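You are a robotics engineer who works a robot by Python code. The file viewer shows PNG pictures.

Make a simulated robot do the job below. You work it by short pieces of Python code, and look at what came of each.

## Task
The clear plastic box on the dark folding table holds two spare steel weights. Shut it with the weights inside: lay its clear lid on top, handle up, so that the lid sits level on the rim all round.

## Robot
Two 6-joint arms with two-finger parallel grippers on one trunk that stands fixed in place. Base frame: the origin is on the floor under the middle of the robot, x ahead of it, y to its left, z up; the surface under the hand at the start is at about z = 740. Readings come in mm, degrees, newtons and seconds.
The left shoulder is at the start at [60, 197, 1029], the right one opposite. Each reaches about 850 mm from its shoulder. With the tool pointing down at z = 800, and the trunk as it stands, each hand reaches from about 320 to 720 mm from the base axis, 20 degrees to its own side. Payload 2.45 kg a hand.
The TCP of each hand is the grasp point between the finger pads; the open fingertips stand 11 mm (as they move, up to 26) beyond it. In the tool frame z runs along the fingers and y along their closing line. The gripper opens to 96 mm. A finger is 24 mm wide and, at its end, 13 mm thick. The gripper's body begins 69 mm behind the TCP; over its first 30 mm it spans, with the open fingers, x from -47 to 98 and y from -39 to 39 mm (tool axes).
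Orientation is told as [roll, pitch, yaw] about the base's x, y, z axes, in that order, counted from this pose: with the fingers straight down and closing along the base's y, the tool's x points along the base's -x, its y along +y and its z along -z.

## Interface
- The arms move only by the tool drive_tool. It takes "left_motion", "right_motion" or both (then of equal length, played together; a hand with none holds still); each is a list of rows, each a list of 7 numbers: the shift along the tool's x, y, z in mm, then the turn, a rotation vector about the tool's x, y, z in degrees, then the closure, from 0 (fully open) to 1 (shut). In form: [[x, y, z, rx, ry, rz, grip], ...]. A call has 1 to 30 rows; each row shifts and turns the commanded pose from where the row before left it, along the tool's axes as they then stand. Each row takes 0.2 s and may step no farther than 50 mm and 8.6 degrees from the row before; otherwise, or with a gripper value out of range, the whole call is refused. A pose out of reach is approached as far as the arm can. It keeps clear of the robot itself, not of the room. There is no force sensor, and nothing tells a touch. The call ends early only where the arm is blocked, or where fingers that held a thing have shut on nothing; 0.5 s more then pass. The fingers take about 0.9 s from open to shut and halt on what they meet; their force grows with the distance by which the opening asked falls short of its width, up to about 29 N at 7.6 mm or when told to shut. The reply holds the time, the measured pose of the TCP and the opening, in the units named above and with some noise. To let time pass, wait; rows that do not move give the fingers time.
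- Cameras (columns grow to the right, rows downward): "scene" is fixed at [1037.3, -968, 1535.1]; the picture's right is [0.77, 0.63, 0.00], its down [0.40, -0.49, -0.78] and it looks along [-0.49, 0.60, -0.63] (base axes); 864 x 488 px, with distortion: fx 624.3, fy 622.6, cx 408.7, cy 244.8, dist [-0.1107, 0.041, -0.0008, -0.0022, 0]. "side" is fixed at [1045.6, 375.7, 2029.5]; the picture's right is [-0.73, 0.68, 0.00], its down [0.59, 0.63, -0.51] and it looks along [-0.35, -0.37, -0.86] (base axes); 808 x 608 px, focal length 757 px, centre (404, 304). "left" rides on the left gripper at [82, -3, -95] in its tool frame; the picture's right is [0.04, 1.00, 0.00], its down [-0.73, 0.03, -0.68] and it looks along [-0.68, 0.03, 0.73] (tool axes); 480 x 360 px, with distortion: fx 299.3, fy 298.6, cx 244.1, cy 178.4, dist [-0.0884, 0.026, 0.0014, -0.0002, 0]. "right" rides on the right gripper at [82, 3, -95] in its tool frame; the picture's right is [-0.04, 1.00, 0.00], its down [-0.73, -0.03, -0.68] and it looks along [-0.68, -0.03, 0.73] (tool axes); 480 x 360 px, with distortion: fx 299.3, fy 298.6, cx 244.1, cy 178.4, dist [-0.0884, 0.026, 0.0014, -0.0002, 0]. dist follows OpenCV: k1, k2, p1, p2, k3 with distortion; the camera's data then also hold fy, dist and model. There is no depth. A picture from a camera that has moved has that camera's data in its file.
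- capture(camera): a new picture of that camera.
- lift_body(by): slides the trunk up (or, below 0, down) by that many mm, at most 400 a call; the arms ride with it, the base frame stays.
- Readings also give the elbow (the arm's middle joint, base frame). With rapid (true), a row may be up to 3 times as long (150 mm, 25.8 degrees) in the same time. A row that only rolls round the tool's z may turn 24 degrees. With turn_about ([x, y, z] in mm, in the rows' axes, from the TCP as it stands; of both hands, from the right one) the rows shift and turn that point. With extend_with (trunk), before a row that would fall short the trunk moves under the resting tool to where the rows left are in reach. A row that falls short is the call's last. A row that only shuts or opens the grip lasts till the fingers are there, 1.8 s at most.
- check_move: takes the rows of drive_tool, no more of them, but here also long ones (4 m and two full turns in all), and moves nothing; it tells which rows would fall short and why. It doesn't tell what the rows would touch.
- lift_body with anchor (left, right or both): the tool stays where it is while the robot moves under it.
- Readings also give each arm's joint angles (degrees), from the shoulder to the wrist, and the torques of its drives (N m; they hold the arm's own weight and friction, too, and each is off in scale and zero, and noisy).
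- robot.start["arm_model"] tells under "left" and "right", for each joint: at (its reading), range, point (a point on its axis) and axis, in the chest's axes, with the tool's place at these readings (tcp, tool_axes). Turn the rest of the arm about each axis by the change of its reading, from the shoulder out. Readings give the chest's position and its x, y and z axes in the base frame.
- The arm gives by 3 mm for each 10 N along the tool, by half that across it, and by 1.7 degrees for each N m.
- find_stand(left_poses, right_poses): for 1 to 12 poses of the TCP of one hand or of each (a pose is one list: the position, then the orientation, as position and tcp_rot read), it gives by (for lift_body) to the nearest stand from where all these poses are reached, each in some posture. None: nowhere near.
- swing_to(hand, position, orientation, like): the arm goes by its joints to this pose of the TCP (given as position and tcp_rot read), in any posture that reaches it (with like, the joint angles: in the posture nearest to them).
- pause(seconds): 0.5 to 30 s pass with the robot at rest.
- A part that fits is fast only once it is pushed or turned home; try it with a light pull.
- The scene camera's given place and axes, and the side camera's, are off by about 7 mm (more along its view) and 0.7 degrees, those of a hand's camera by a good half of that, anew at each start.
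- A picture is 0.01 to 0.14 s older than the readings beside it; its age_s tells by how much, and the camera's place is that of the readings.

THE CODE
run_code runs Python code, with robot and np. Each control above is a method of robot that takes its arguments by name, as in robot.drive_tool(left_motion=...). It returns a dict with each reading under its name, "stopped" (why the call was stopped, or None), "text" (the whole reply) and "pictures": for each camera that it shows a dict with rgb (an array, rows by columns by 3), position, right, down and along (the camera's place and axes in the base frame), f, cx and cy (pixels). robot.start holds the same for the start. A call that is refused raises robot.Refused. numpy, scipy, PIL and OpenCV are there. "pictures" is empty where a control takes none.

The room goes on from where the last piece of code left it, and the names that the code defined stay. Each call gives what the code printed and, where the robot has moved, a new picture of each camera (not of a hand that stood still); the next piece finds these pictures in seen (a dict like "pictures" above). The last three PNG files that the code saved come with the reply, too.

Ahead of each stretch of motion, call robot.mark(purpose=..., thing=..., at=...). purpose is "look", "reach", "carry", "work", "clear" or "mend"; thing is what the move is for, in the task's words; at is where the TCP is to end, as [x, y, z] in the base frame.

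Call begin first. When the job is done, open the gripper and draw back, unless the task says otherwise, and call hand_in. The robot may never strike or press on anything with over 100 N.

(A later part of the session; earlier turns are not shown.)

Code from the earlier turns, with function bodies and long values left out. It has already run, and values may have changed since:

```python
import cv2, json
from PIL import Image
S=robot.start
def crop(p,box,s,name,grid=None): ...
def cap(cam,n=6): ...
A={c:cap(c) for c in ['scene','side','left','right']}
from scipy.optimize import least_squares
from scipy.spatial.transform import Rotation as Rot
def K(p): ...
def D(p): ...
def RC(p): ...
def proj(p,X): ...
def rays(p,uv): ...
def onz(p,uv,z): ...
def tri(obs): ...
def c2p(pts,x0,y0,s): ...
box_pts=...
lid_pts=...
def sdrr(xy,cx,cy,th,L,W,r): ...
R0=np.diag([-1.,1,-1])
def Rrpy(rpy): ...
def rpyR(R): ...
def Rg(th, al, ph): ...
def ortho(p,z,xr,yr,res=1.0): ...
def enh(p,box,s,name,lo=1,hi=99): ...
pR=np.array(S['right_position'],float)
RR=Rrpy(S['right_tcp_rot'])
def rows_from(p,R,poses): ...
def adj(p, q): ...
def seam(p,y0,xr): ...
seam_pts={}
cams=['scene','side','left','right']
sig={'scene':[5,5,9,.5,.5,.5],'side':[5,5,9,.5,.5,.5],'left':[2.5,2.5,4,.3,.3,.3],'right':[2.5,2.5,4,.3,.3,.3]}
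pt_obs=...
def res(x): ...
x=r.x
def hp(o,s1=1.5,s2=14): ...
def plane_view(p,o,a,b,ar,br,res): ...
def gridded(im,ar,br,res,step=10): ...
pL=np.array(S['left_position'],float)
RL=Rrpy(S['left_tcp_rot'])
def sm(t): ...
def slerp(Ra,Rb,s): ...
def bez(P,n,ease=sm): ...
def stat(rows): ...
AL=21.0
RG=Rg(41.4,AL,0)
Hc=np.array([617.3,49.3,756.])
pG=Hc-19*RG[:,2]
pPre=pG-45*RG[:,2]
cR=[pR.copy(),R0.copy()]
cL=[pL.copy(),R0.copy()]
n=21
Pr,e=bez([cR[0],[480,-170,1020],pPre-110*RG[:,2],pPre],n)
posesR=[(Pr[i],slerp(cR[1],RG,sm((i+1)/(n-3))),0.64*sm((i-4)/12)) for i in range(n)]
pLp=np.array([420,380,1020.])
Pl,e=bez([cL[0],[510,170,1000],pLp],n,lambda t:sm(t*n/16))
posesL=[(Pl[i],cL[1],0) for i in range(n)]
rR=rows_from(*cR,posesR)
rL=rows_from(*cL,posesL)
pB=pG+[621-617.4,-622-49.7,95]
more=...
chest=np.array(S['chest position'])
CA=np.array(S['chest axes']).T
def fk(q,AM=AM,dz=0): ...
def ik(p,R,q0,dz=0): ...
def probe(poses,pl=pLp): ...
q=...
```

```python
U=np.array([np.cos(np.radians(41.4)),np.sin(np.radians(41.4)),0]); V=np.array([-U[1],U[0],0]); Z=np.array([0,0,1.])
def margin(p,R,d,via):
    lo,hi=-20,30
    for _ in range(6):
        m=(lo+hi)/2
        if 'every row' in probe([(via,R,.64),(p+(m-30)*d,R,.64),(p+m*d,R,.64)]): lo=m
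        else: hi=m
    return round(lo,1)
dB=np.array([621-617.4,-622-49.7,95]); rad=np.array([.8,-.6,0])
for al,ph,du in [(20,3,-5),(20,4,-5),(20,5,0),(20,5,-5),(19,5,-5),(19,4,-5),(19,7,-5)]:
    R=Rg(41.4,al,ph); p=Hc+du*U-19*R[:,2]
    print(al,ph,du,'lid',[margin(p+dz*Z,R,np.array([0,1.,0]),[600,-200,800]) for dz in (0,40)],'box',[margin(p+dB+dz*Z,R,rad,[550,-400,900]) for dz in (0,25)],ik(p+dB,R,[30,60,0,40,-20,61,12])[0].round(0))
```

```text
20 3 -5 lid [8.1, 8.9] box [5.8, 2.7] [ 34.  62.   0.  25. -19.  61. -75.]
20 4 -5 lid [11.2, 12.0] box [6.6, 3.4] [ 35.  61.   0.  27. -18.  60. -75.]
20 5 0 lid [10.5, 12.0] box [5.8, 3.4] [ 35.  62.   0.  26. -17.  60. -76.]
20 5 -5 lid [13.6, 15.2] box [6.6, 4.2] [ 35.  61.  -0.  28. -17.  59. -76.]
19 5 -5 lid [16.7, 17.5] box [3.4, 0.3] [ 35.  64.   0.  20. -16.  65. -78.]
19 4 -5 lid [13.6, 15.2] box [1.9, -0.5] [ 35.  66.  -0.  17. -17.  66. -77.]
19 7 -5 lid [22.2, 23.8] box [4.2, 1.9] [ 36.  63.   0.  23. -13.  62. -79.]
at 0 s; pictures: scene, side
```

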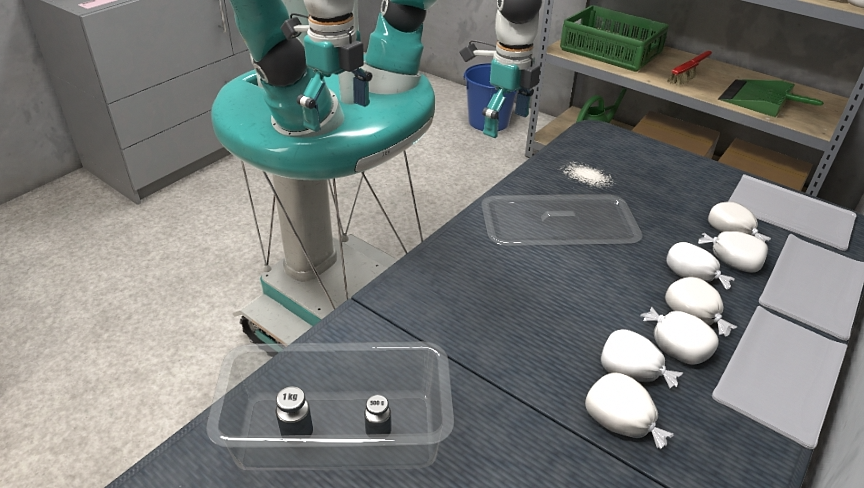

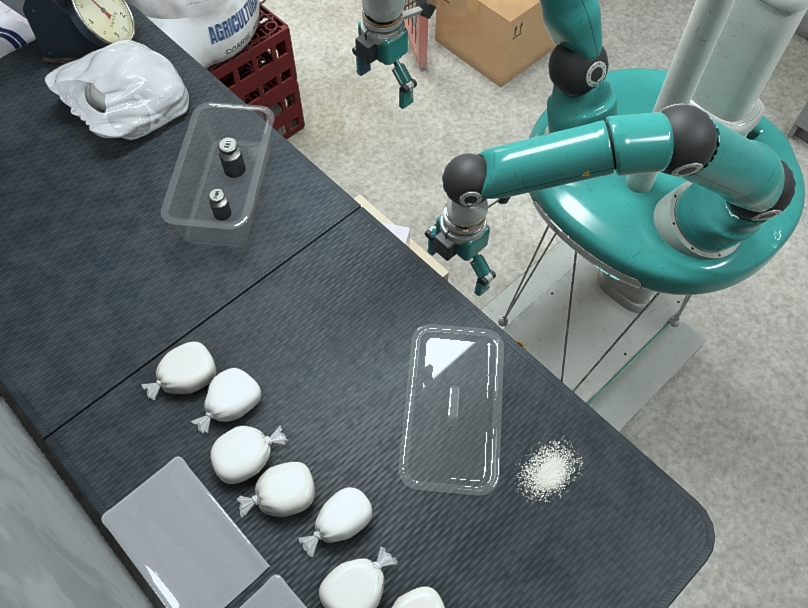

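```python
RG=Rg(41.4,20,4); pG=Hc-3*U-19*RG[:,2]; pPre=pG+40*Z
n=20
Pr,e=bez([cR[0],[490,-170,1010],pPre+[-5,-12,100],pPre],n)
posesR=[(Pr[i],slerp(cR[1],RG,sm((i+1)/(n-3))),0.66*sm((i-4)/11)) for i in range(n)]
pLp=np.array([430,370,1000.])
Pl,e=bez([cL[0],[505,170,990],pLp],n,lambda t:sm(t*n/15))
posesL=[(Pl[i],cL[1],0) for i in range(n)]
rR=rows_from(*cR,posesR); rL=rows_from(*cL,posesL); print(stat(rR),stat(rL))
t=robot.check_move(left_motion=rL,right_motion=rR)['text']; print(t)
if 'every row' in t:
    robot.mark(purpose='reach',thing='clear lid (its handle)',at=[float(a) for a in pG.round(1)])
    r1=robot.drive_tool(left_motion=rL,right_motion=rR); print(r1['text'])
    cR=[pPre.copy(),RG.copy()]; cL=[pLp.copy(),R0.copy()]
    print(pPre,rpyR(RG))
```

```text
(np.float64(41.6), np.float64(4.1)) (np.float64(43.5), np.float64(0.0))
every row is in reach
time_s: 5.0
left_position: [431.1, 371.0, 1000.9]
left_tcp_rot: [0.0, 0.1, -0.1]
left_grip_width: 96.0
left_joint angles: [14.6, 12.2, 0.0, 100.4, -21.7, 63.9, -5.6]
left_joint torques: [-3.79, -11.91, 0.16, -5.58, 0.12, 0.12, -0.09]
left_elbow: [162.0, 331.2, 1321.4]
right_position: [609.5, 52.0, 815.4]
right_tcp_rot: [-20.2, -3.6, 42.7]
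right_grip_width: 33.7
right_joint angles: [-29.6, 72.6, 0.0, 61.3, -44.9, 56.9, 13.6]
right_joint torques: [-6.11, -17.94, -0.08, -5.88, -0.24, 0.03, 0.01]
right_elbow: [346.3, -65.6, 1149.7]
left joints allow a turn about the tool's z of: [160.0, -170.0]
right joints allow a turn about the tool's z of: [150.0, -180.0]
trunk travel left (down, up): [-504.0, 86.0]
chest position: [2.2, 0.3, 1028.1]
chest axes: [[1.0, -0.0003, -0.0005], [0.0003, 1.0, 0.0], [0.0005, 0.0, 1.0]]
[609.77  51.3  813.81] [-20.04  -3.76  42.77]
at 5 s; pictures: scene, right, left, side
```

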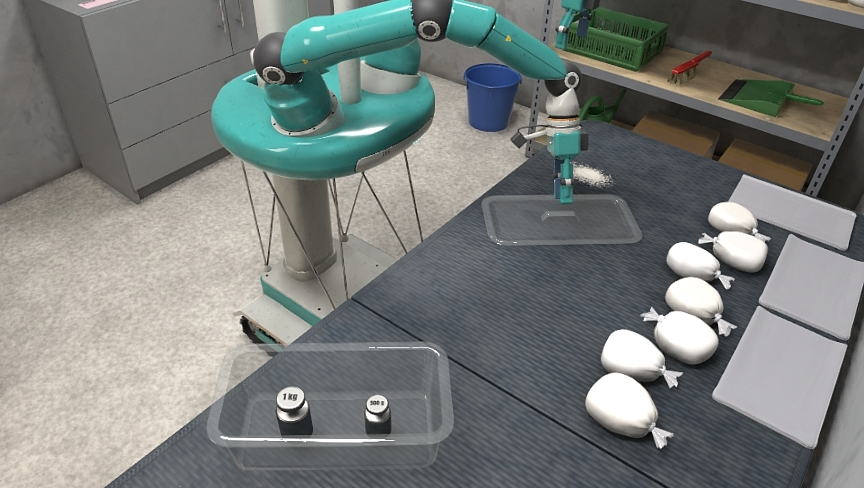

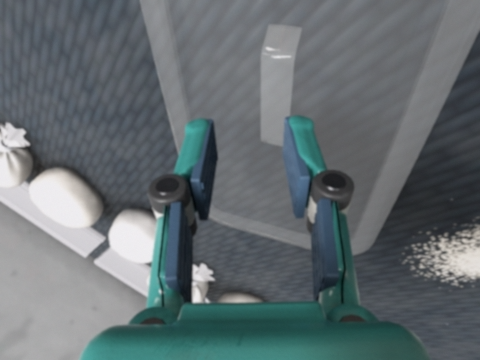

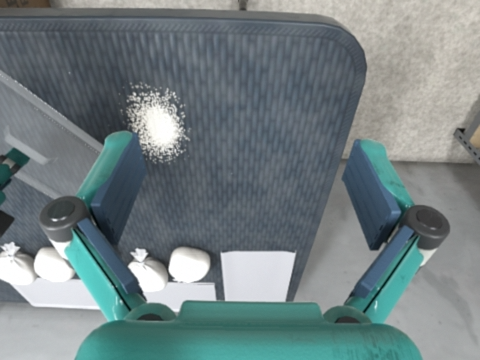

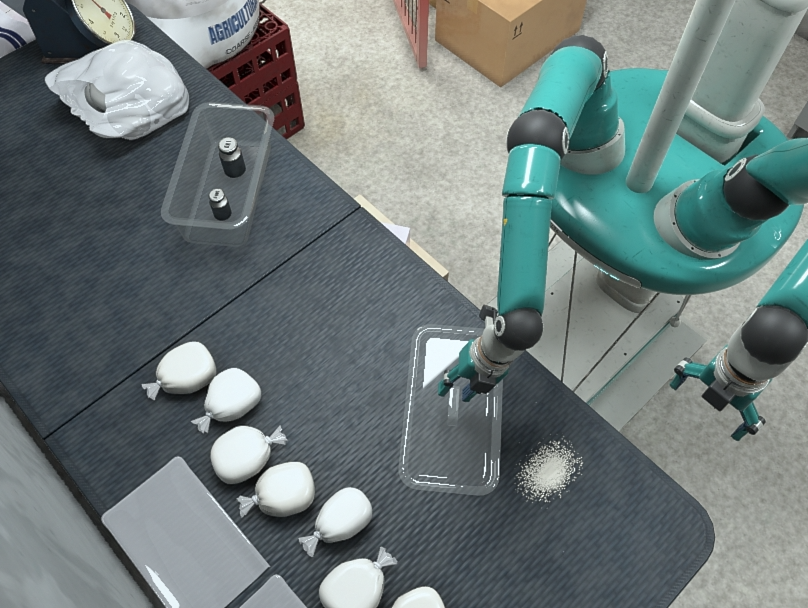

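```python
B={c:cap(c) for c in cams}
pR1=np.array(r1['right_position']);RR1=Rrpy(r1['right_tcp_rot']);pL1=np.array(r1['left_position']);RL1=Rrpy(r1['left_tcp_rot'])
print(RR1.T@(B['right']['position']-pR1),RL1.T@(B['left']['position']-pL1))
print(r1['pictures']['right']['position'],B['right']['position'],seen['right']['position'])
print(fk(r1['right_joint angles'])[0],fk(S['right_joint angles'])[0])
crop(B['right'],(170,10,340,230),7,'a.png')
crop(B['left'],(0,55,125,235),8,'b.png')
crop(B['scene'],(525,150,600,232),16,'c.png')
```

```text
[ 83.52   2.73 -96.39] [ 82.76  -4.44 -94.56]
Traceback (most recent call last):
  File "code15", line 5, in <module>
    print(r1['pictures']['right']['position'],B['right']['position'],seen['right']['position'])
          ~~~~~~~~~~~~~~^^^^^^^^^
KeyError: 'right'
at 5 s; pictures: none, as the robot has not moved
```

```python
print(B['right']['position'],seen['right']['position'])
print(fk(r1['right_joint angles'])[0],fk(S['right_joint angles'])[0])
crop(B['right'],(170,10,340,230),7,'a.png')
crop(B['left'],(0,55,125,235),8,'b.png')
crop(B['scene'],(525,150,600,232),16,'c.png')
```

```text
[519.8  18.  899.5] [519.8  18.  899.5]
[610.18  51.47 817.4 ] [ 395.58 -364.73 1088.54]
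at 5 s; pictures: a.png, b.png, c.png
```

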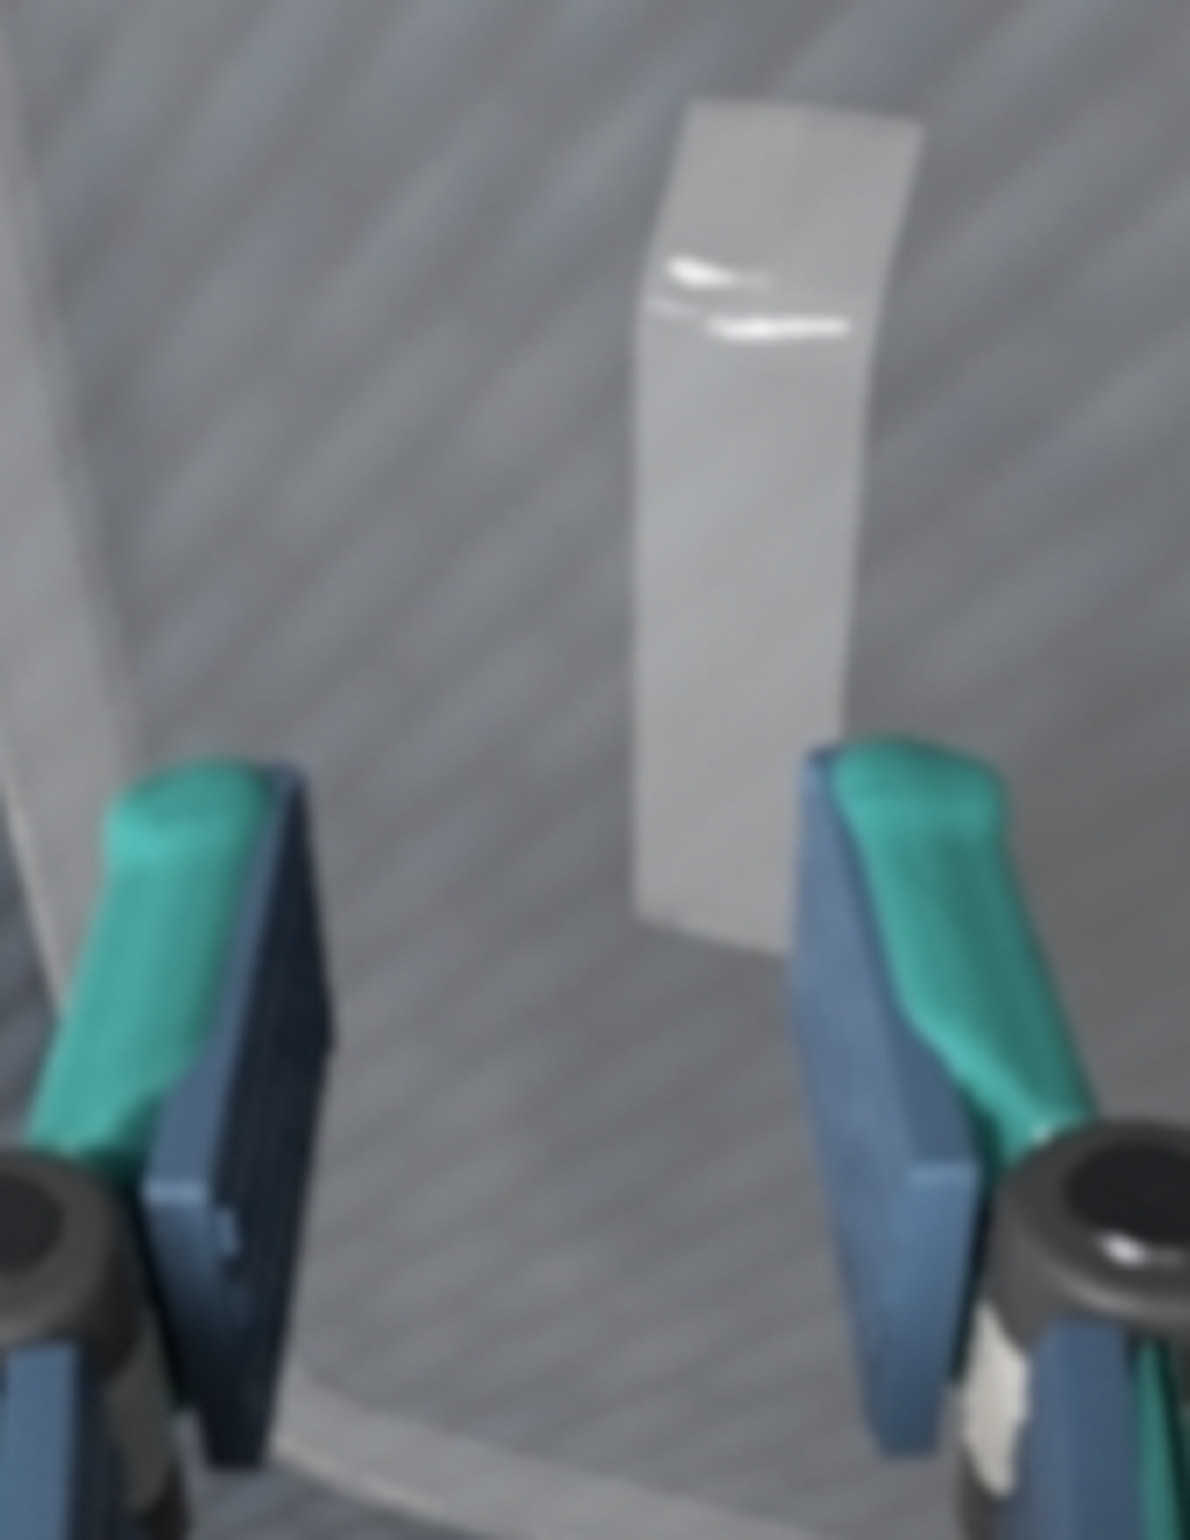

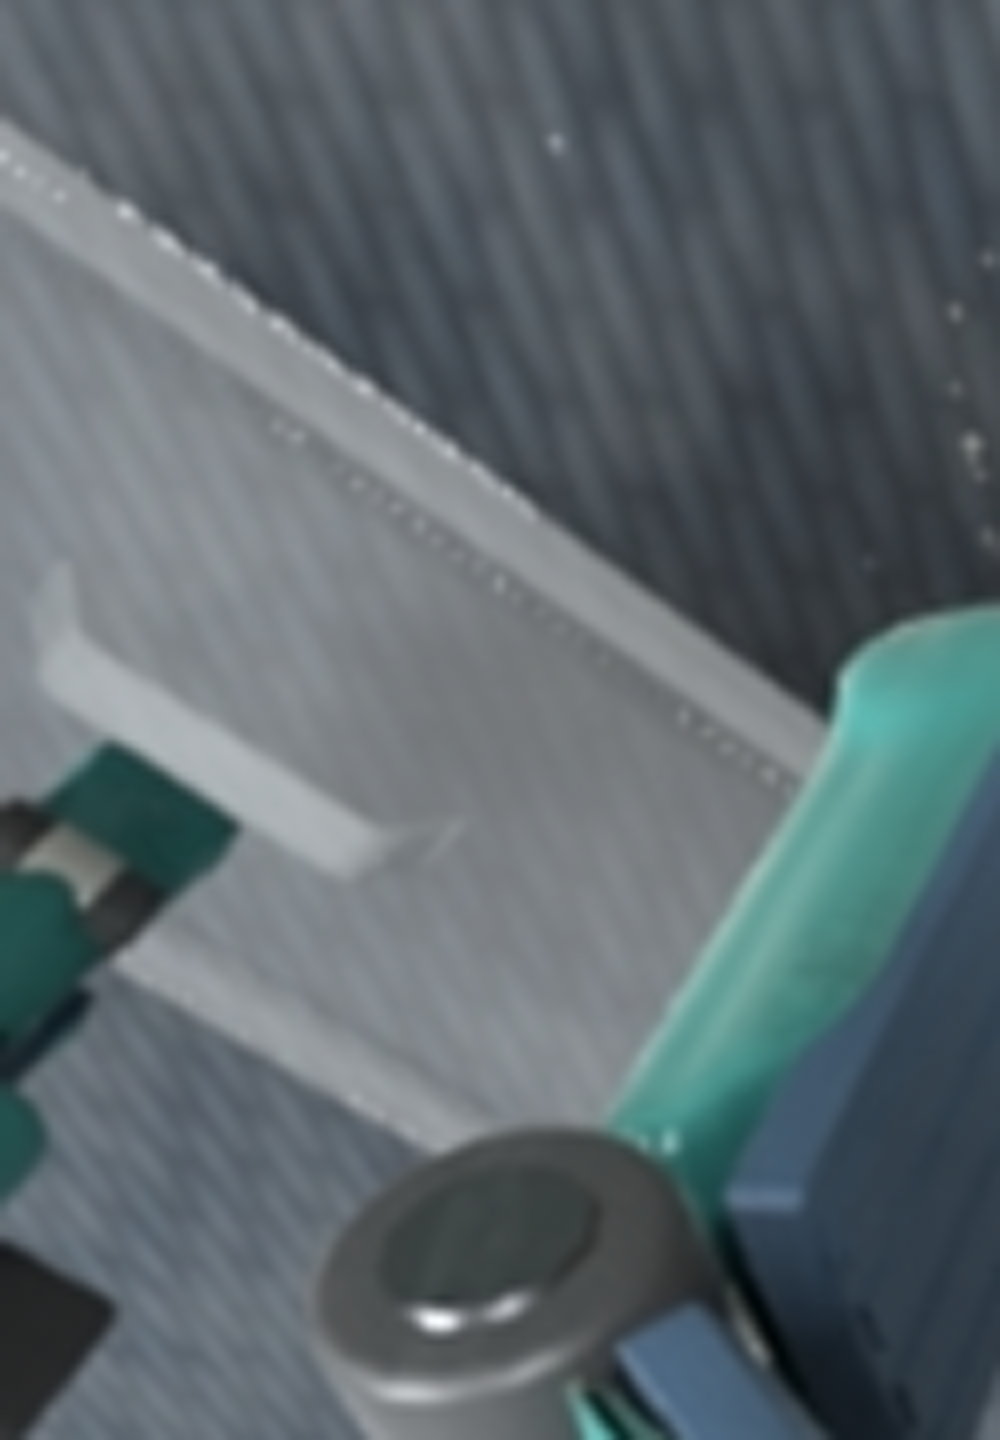

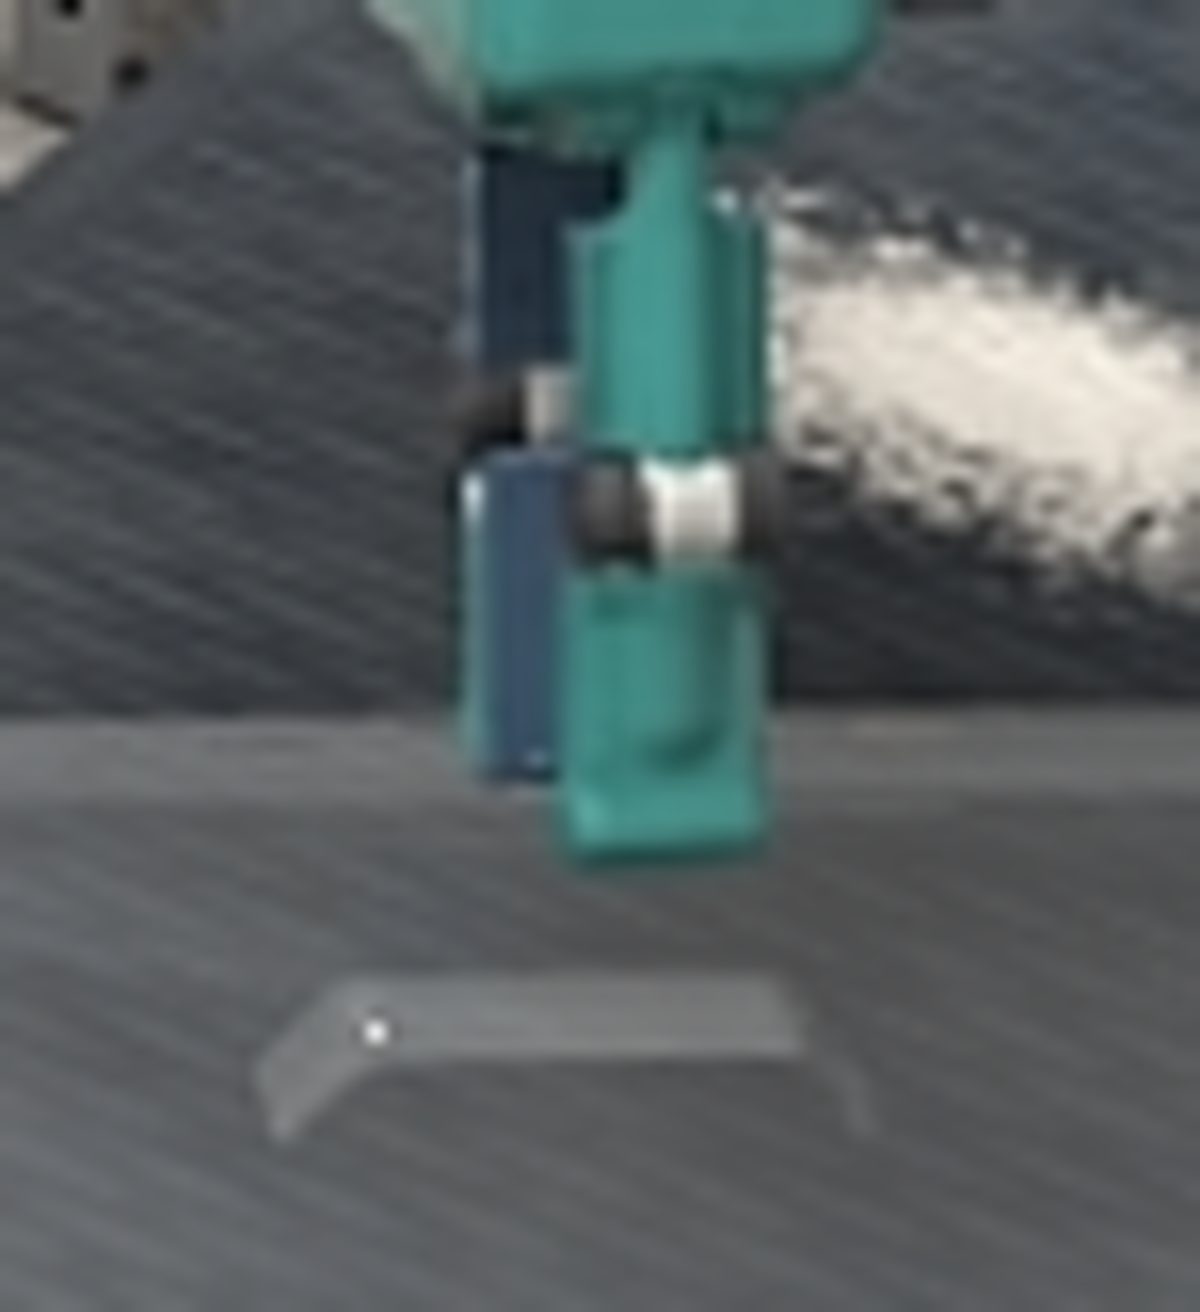

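```python
VW={'scene':A['scene'],'side':A['side'],'left':A['left'],'right':A['right'],'left1':B['left'],'right1':B['right']}
def base(v): return v.rstrip('0123456789')
def rr_outline(cx,cy,th,L,W,r,z,step=6):
    pts=[];a,b=L/2-r,W/2-r
    for k,(sx,sy) in enumerate([(1,1),(-1,1),(-1,-1),(1,-1)]):
        for t in np.arange(0,90,np.degrees(step/r))+90*k:
            n=np.array([np.cos(np.radians(t)),np.sin(np.radians(t))]); pts.append(np.r_[np.array([sx*a,sy*b])+r*n,n])
        t=np.radians(90*(k+1));n=np.array([np.cos(t),np.sin(t)]);tg=np.array([-n[1],n[0]])
        for s in np.arange(0,2*(a if k%2==0 else b),step): pts.append(np.r_[np.array([sx*a,sy*b])+r*n+s*tg,n])
    pts=np.array(pts);R=Rot.from_euler('z',th,degrees=True).as_matrix()
    return np.c_[pts[:,:2],np.zeros(len(pts))]@R.T+[cx,cy,z],np.c_[pts[:,2:],np.zeros(len(pts))]@R.T
def overlay(p,curves,box,s,name=None,rad=1):
    x0,y0,x1,y1=box; im=cv2.resize(p['rgb'][y0:y1,x0:x1],None,fx=s,fy=s,interpolation=cv2.INTER_CUBIC).copy()
    for X,col in curves:
        X=np.atleast_2d(X)
        if X.shape[1]==3:
            c=(X-p['position'])@RC(p); X=X[(c[:,2]>0)&(np.hypot(c[:,0],c[:,1])<1.3*c[:,2])]
            if not len(X): continue
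            X=proj(p,X)
        for u in (X-[x0,y0]+.5)*s-.5: cv2.circle(im,(int(round(u[0])),int(round(u[1]))),rad,col,-1)
    if name: Image.fromarray(im).save(name)
    return im
C1={v:adj(VW[v],x[6*cams.index(base(v)):][:6]) for v in VW}
X,_=rr_outline(*x[31:38])
overlay(C1['right1'],[(X,(255,0,0))],(120,0,480,300),5,'a.png',2)
overlay(C1['left1'],[(X,(255,0,0))],(0,55,210,235),7,'b.png',2)
crop(A['left'],(30,110,470,360),4,'c.png')
```

```text
at 5 s; pictures: a.png, b.png, c.png
```

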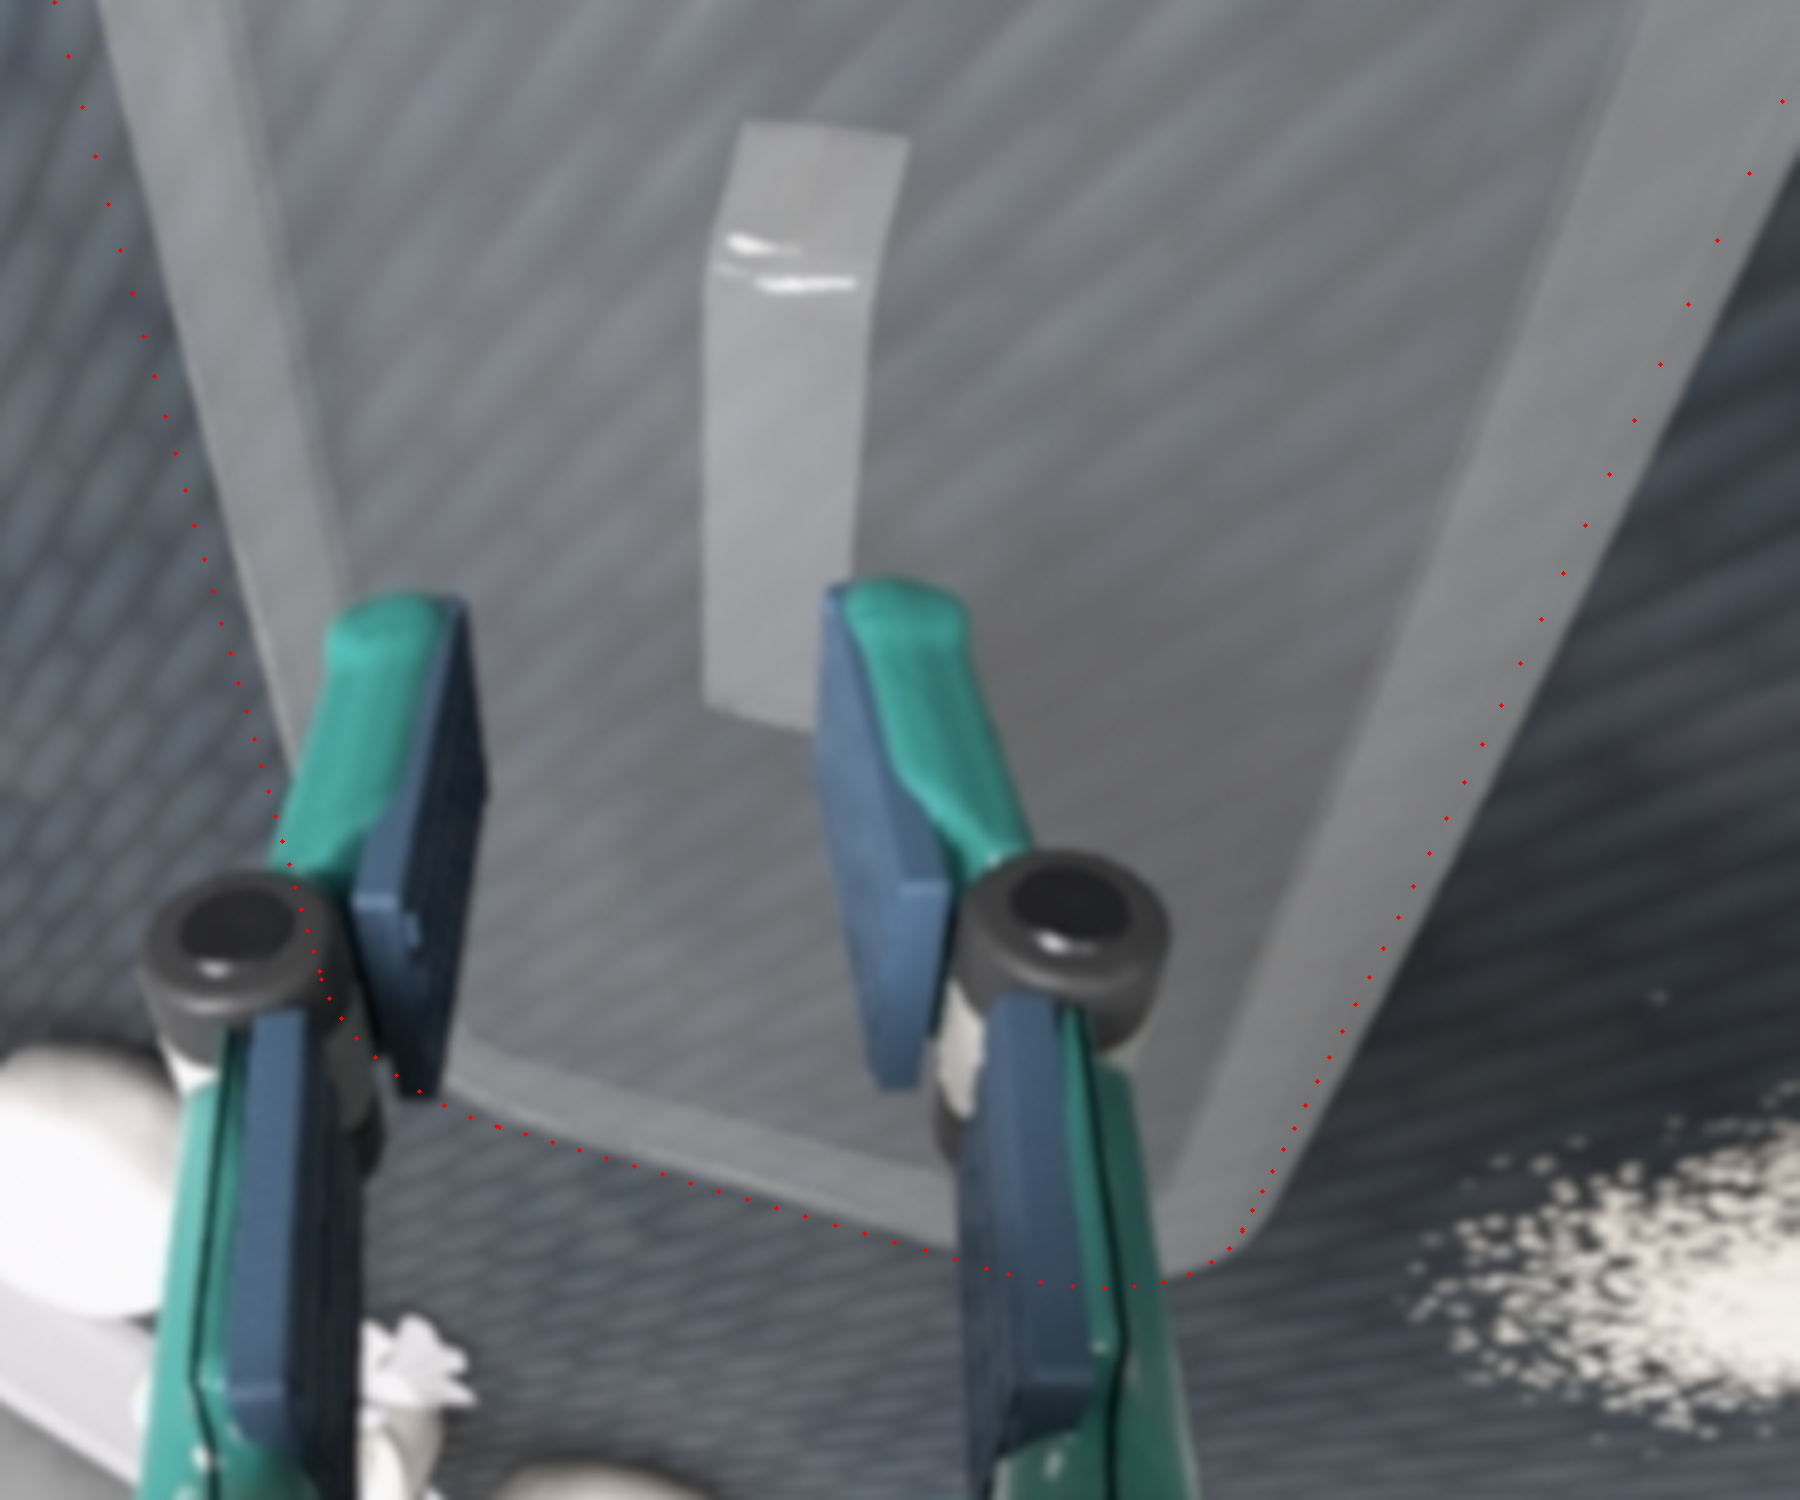

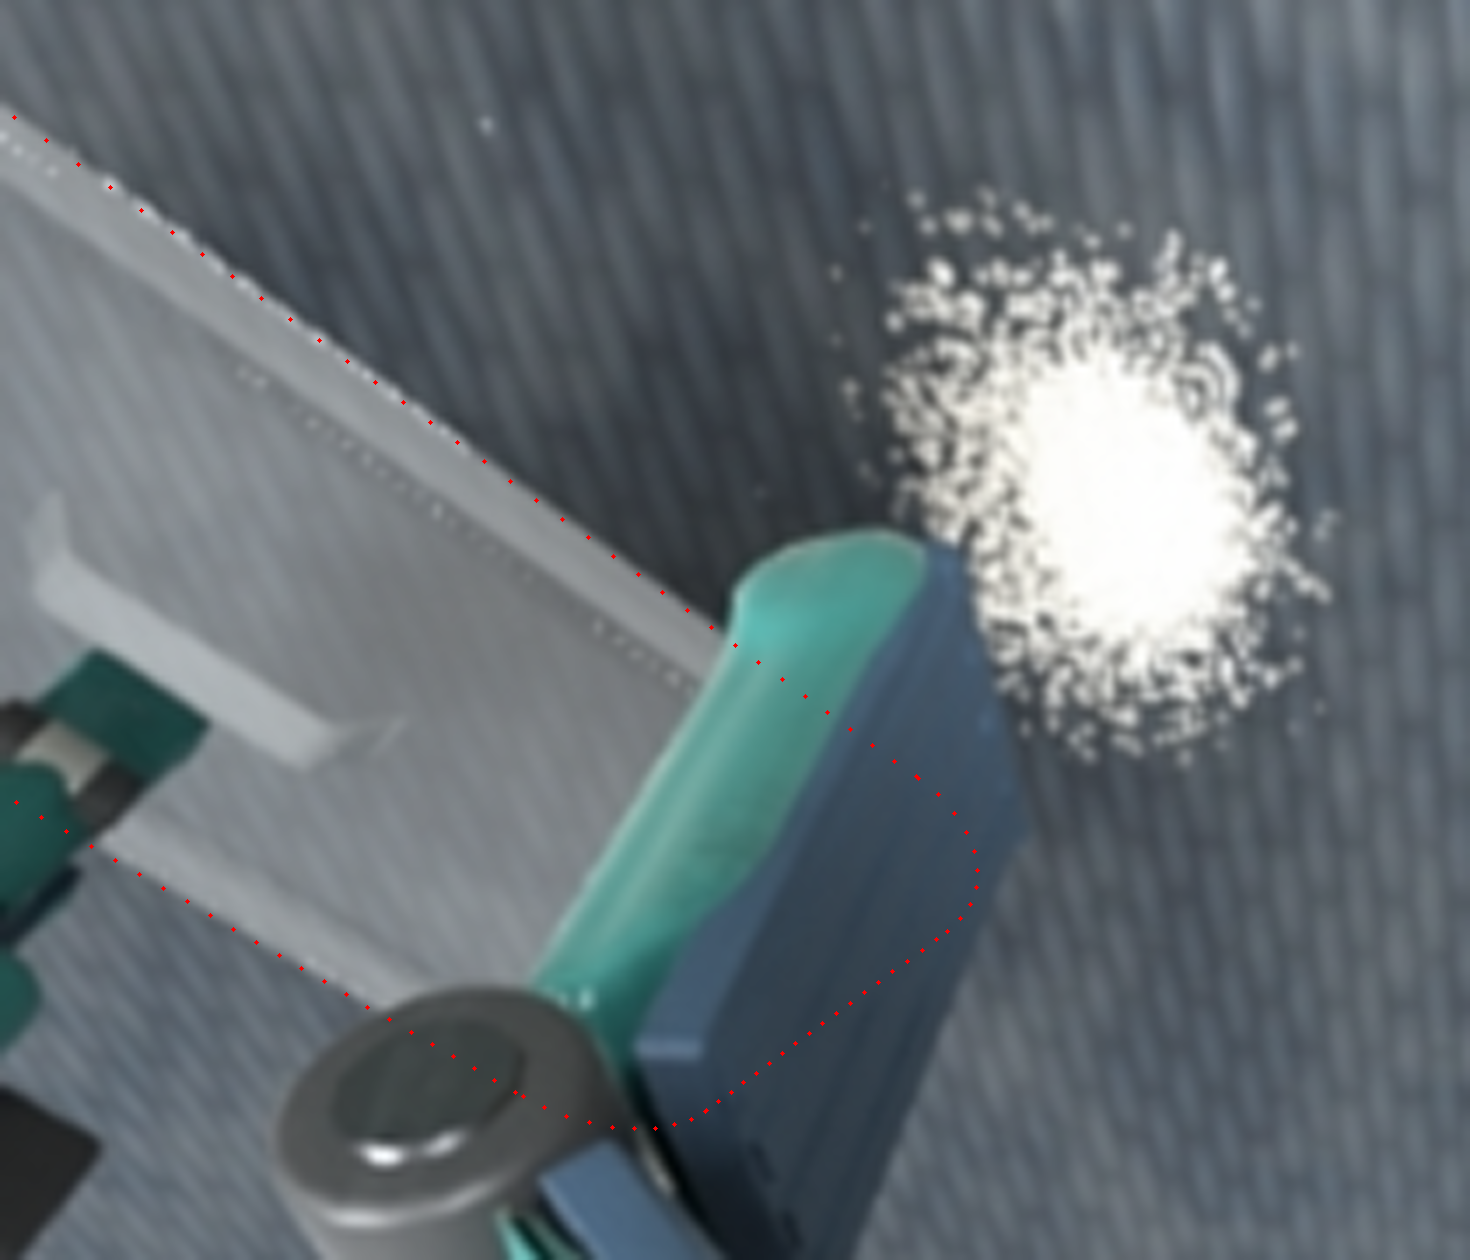

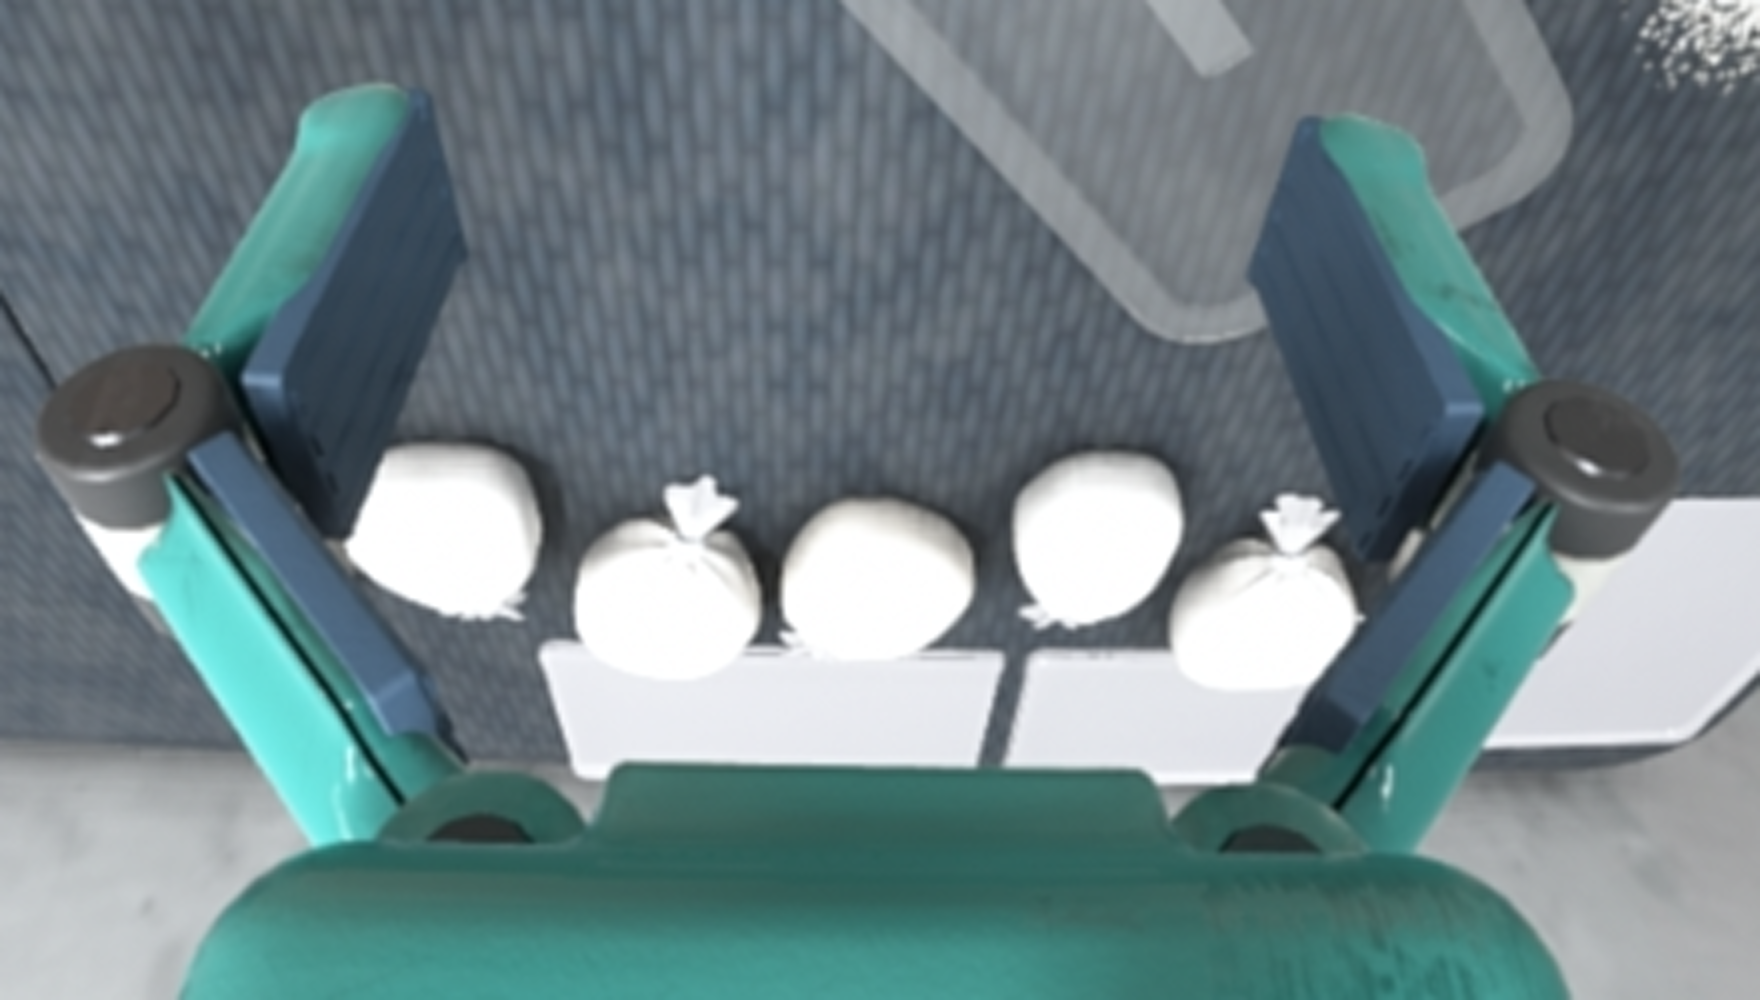

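```python
lid_pts['right1']=c2p([(103,15),(165,270),(228,520),(280,720),(520,1120),(720,1182),(930,1240),(1200,1270),(1275,1212),(1370,1025),(1500,760),(1640,475),(1790,168)],120,0,5)
lid_pts['left1']=c2p([(10,110),(300,318),(520,475),(700,607),(130,860),(350,986)],0,55,7)
# handle corners: (kind, su, sv)
hobs={'scene':[(('f',-1,-1),c2p([(268,478)],530,200,22)),(('f',-1,1),c2p([(235,365)],530,200,22)),(('t',1,1),c2p([(955,240)],530,200,22)),(('t',-1,1),c2p([(365,243)],530,200,22)),(('f',1,-1),c2p([(1095,460)],530,200,22))],
'left':[(('f',-1,-1),c2p([(175,292)],290,68,16)),(('f',-1,1),c2p([(380,150)],290,68,16)),(('t',1,1),c2p([(852,870)],290,68,16))],
'right':[(('f',-1,-1),c2p([(527,647)],390,30,7)),(('f',-1,1),c2p([(604,600)],390,30,7))],
'side':[(('t',1,1),c2p([(465,780)],435,378,20)),(('t',-1,1),c2p([(500,175)],435,378,20))],
'right1':[(('f',-1,-1),c2p([(690,98)],170,10,7)),(('f',-1,1),c2p([(926,123)],170,10,7)),(('t',1,-1),c2p([(634,910)],170,10,7)),(('t',-1,-1),c2p([(637,305)],170,10,7))],
'left1':[(('f',-1,1),c2p([(68,558)],0,55,8)),(('f',1,1),c2p([(468,818)],0,55,8)),(('t',1,-1),c2p([(348,882)],0,55,8)),(('t',-1,-1),c2p([(40,692)],0,55,8))]}
# handle top's edge points (on plane ztop, |v|=w/2)
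hedge={'right1':c2p([(635,400),(634,600),(634,820)],170,10,7),'left':c2p([(560,445),(780,762)],290,68,16)}
specks=[{'left':c2p([(1271,73)],180,0,5),'left1':c2p([(555,143)],0,55,8),'side':c2p([(836,796)],380,310,6)},
        {'left':c2p([(1254,417)],180,0,5),'left1':c2p([(869,562)],0,55,8),'right1':c2p([(1659,997)],120,0,5)}]
# pads: order near-top, near-tip, far-tip, far-top ; left finger then right finger
pads={'right':(96.1,c2p([(303,412),(443,121),(494,272),(385,562),(1478,382),(1322,94),(1279,248),(1405,540)],30,110,4)),
'left':(96.0,c2p([(279,380),(427,90),(468,250),(346,540),(1447,408),(1299,118),(1248,272),(1364,560)],30,110,4)),
'right1':(33.7,c2p([(207,1190),(303,766),(335,1040),(262,1468),(912,1172),(806,748),(790,1020),(882,1455)],170,10,7))}
Rm={'right':np.array([[-.04,-.734,-.678],[.9992,-.03,-.026],[0,-.6785,.7346]]),'left':np.array([[.04,-.734,-.678],[.9992,.03,.026],[0,-.6785,.7346]])}
print((RR.T@RC(A['right'])).round(4).tolist(),(RR1.T@RC(B['right'])).round(4).tolist(),(RL.T@RC(A['left'])).round(4).tolist(),(RL1.T@RC(B['left'])).round(4).tolist(),sep='\n')
Mi=np.diag([1.,-1,1]);Mc=np.diag([-1.,1,1])
Rm['right']=Rot.from_matrix([RR.T@RC(A['right']),RR1.T@RC(B['right']),Mi@RL.T@RC(A['left'])@Mc,Mi@RL1.T@RC(B['left'])@Mc]).mean().as_matrix(); Rm['left']=Mi@Rm['right']@Mc
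tm={'right':np.array([82.2,3.1,-95.3]),'left':np.array([82.2,-3.1,-95.3])}
def toolpose(p,h='right'):
    R=RC(p)@Rm[h].T; return p['position']-R@tm[h],R
names=['scene','side','left','right']; extra=['left','right','left1','right1']
def unpack(x):
    o={};i=0
    for k,n in [('cam',24),('ex',6*len(extra)),('b',7),('l',7),('s',3),('P',6),('h',5),('sp',4),('pad',4)]: o[k]=x[i:i+n];i+=n
    return o
def getC(o):
    C={}
    for v in VW:
        q=o['cam'][6*names.index(base(v)):][:6].copy()
        if v in extra: q=q+o['ex'][6*extra.index(v):][:6]
        C[v]=adj(VW[v],q)
    return C
def res2(x,parts=False):
    o=unpack(x);C=getC(o);b,l=o['b'],o['l'];sy,sk,zt=o['s'];r={}
    r['cam']=o['cam']/np.concatenate([sig[c] for c in names]); r['ex']=o['ex']/np.tile([.5,.5,.5,.08,.08,.08],len(extra))
    for c in box_pts: r['box'+c]=sdrr(onz(C[c],box_pts[c],b[6]),*b[:6])/0.8
    for c in lid_pts: r['lid'+c]=sdrr(onz(C[c],lid_pts[c],l[6]),*l[:6])/0.8
    for c in seam_pts:
        X=onz(C[c],seam_pts[c],zt); r['seam'+c]=(X[:,1]-sy-sk*(X[:,0]-800)/1000)/1.0
    r['w']=np.concatenate([(proj(C[c],X)-ob[c]).ravel()/0.4 for ob,X in zip(pt_obs,o['P'].reshape(2,3)) for c in ob])
    r['sp']=np.concatenate([(proj(C[c],np.r_[X,zt+.3])-ob[c]).ravel()/0.3 for ob,X in zip(specks,o['sp'].reshape(2,2)) for c in ob])
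    u=np.array([np.cos(np.radians(l[2])),np.sin(np.radians(l[2])),0]);v=np.array([-u[1],u[0],0]);lf,lt,hw,zf,ztop=o['h']
    for c in hobs:
        r['h'+c]=np.concatenate([(proj(C[c],np.r_[l[:2],zf if k=='f' else ztop]+su*(lf if k=='f' else lt)*u+sv*hw*v)-uv).ravel()/(.7 if c=='right1' else .4) for (k,su,sv),uv in hobs[c]])
    for c in hedge: r['he'+c]=(np.abs((onz(C[c],hedge[c],ztop)-np.r_[l[:2],0])@v)-hw)/.4
    phw,Lp,z96,z33=o['pad']
    for c,(w,uv) in pads.items():
        p,R=toolpose(VW[c],base(c)); z=z96 if w>90 else z33
        X=np.array([[sx*phw,s*w/2,z-top*Lp] for s in(-1,1) for sx,top in [(1,1),(1,0),(-1,0),(-1,1)]])
        r['pad'+c]=(proj(adj(VW[c],o['cam'][6*names.index(base(c)):][:6]),X@R.T+p)-uv).ravel()/1.0
    r['pri']=np.array([(zt-740)/3,(z96-10.2)/.7,(z33-24.7)/.8,(phw-11.8)/.5,sk/1.5])
    return r if parts else np.concatenate(list(r.values()))
x0=np.r_[x[:24],np.zeros(24),x[24:47],41,29,9,743,757.5,onz(C1['left'],specks[0]['left'],740)[0,:2],onz(C1['left'],specks[1]['left'],740)[0,:2],11.8,44,10,24.6]
r=least_squares(res2,x0); o=unpack(r.x); sd=unpack(np.sqrt(np.diag(np.linalg.inv(r.jac.T@r.jac)))); x2=r.x
for k in o: print(k,o[k].reshape(-1,6) if k in('cam','ex') else o[k],'' if k in('cam','ex') else sd[k])
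print({k:round(float(np.sqrt(np.mean(v**2))),2) for k,v in res2(r.x,True).items()})
print(toolpose(B['right'])[0],rpyR(toolpose(B['right'])[1]),toolpose(A['right'])[0],toolpose(A['left'],'left')[0],toolpose(B['left'],'left')[0])
```

```text
[[-0.0401, -0.7338, -0.6782], [0.9992, -0.0295, -0.0273], [0.0, -0.6787, 0.7344]]
[[-0.0383, -0.7337, -0.6784], [0.9993, -0.0279, -0.0262], [0.0003, -0.6789, 0.7342]]
[[0.0415, -0.7341, -0.6778], [0.9991, 0.0314, 0.0271], [0.0014, -0.6783, 0.7348]]
[[0.0399, -0.7324, -0.6797], [0.9992, 0.0296, 0.0268], [0.0004, -0.6802, 0.733]]
cam [[  6.29  24.31  23.18   1.03  -0.57  -0.65]
 [-20.82 -35.96  24.03  -1.36   1.    -1.89]
 [  3.04  -0.86  -2.01  -0.25  -1.5    1.34]
 [ -2.11   0.23  -2.65   0.45  -0.13  -0.27]] 
ex [[ 0.87 -2.6   0.41  0.52  0.4   0.11]
 [ 0.52  0.49  1.43  0.07  0.42 -0.18]
 [ 1.62  3.57  0.99 -0.64 -0.36  0.24]
 [-0.58 -1.8  -3.64 -0.   -0.43  0.1 ]] 
b [ 621.11 -618.63   42.02  316.17  173.96   32.3   835.74] [0.94 0.92 0.12 0.74 0.47 0.78 0.82]
l [606.58  43.52  41.22 317.22 172.42  33.99 752.01] [0.58 0.43 0.11 0.62 0.39 0.68 0.78]
s [-400.32   14.1   737.45] [0.7  1.14 0.77]
P [ 576.44 -658.48  821.81  664.55 -580.16  806.28] [1.   1.05 1.   1.11 1.01 1.17]
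h [ 36.54  28.04   8.43 750.98 767.36] [0.23 0.2  0.13 0.85 0.83]
sp [511.54 150.98 580.84 177.58] [0.56 0.53 0.59 0.57]
pad [11.28 42.25  9.78 24.4 ] [0.11 0.26 0.5  0.52]
{'cam': 2.84, 'ex': 4.09, 'boxscene': 0.95, 'boxside': 2.36, 'boxright': 1.97, 'lidscene': 2.87, 'lidside': 8.49, 'lidleft': 5.3, 'lidright': 1.58, 'lidright1': 3.57, 'lidleft1': 4.16, 'seamscene': 1.66, 'seamside': 3.17, 'seamright': 1.09, 'seamleft': 2.96, 'w': 1.11, 'sp': 25.91, 'hscene': 2.43, 'hleft': 2.56, 'hright': 2.49, 'hside': 8.42, 'hright1': 2.86, 'hleft1': 7.91, 'heright1': 0.48, 'heleft': 2.66, 'padright': 1.06, 'padleft': 2.24, 'padright1': 1.84, 'pri': 4.26}
[608.41  51.12 816.43] [-20.24  -3.56  42.79] [ 395.06 -365.39 1086.76] [519.21 -55.22 985.62] [ 430.69  369.65 1000.29]
at 5 s; pictures: none, as the robot has not moved
```

```python
for ob in specks: print({c:onz(C1[c],ob[c],740)[0].round(1) for c in ob})
del specks[0]['side']
r=least_squares(res2,x0,loss='soft_l1',f_scale=2); o=unpack(r.x); sd=unpack(np.sqrt(np.diag(np.linalg.inv(r.jac.T@r.jac)))); x2=r.x
def show(o,sd):
    for k in o: print(k,o[k].reshape(-1,6) if k in('cam','ex') else o[k],'' if k in('cam','ex') else sd[k])
show(o,sd)
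print({k:round(float(np.sqrt(np.mean(v**2))),2) for k,v in res2(r.x,True).items()})
```

```text
{'left': array([502.6, 147.9, 740. ]), 'left1': array([504.5, 150.2, 740. ]), 'side': array([583. , 179.4, 740. ])}
{'left': array([580.4, 179.4, 740. ]), 'left1': array([582.5, 181.5, 740. ]), 'right1': array([578. , 180.3, 740. ])}
cam [[-1.44  5.7   0.2  -0.22 -0.03 -0.27]
 [-3.95  1.36  2.16 -0.5   0.16  0.13]
 [-0.4  -1.05 -2.27 -0.07 -0.17  0.07]
 [-1.9  -0.4  -1.4   0.31 -0.22 -0.29]] 
ex [[ 0.23  0.02 -0.31  0.02  0.04 -0.02]
 [ 0.43  0.01 -0.06 -0.03  0.01 -0.03]
 [ 0.02  0.05 -0.14 -0.06 -0.03  0.  ]
 [-0.52 -0.55  0.18  0.05 -0.03 -0.06]] 
b [ 621.49 -625.9    41.23  324.64  177.24   34.12  834.87] [1.01 1.   0.13 0.81 0.55 0.92 0.9 ]
l [618.01  49.12  41.4  325.24 176.47  35.08 740.45] [0.66 0.49 0.11 0.68 0.42 0.79 0.86]
s [-406.02    0.51  736.72] [0.76 1.19 0.83]
P [ 575.8  -665.3   820.93  667.17 -587.07  805.11] [1.07 1.13 1.07 1.19 1.09 1.24]
h [ 40.29  29.6    9.1  739.51 753.39] [0.25 0.24 0.14 0.94 0.93]
sp [503.43 148.14 581.66 179.28] [0.61 0.58 0.64 0.62]
pad [11.25 41.99 10.21 24.79] [0.13 0.3  0.51 0.53]
{'cam': 0.58, 'ex': 0.51, 'boxscene': 0.92, 'boxside': 1.86, 'boxright': 0.93, 'lidscene': 0.76, 'lidside': 1.07, 'lidleft': 0.95, 'lidright': 1.03, 'lidright1': 0.43, 'lidleft1': 0.8, 'seamscene': 0.29, 'seamside': 0.09, 'seamright': 0.27, 'seamleft': 0.25, 'w': 0.25, 'sp': 0.43, 'hscene': 0.55, 'hleft': 0.23, 'hright': 1.09, 'hside': 0.77, 'hright1': 0.56, 'hleft1': 0.77, 'heright1': 0.15, 'heleft': 0.3, 'padright': 1.09, 'padleft': 1.24, 'padright1': 1.72, 'pri': 0.71}
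at 5 s; pictures: none, as the robot has not moved
```

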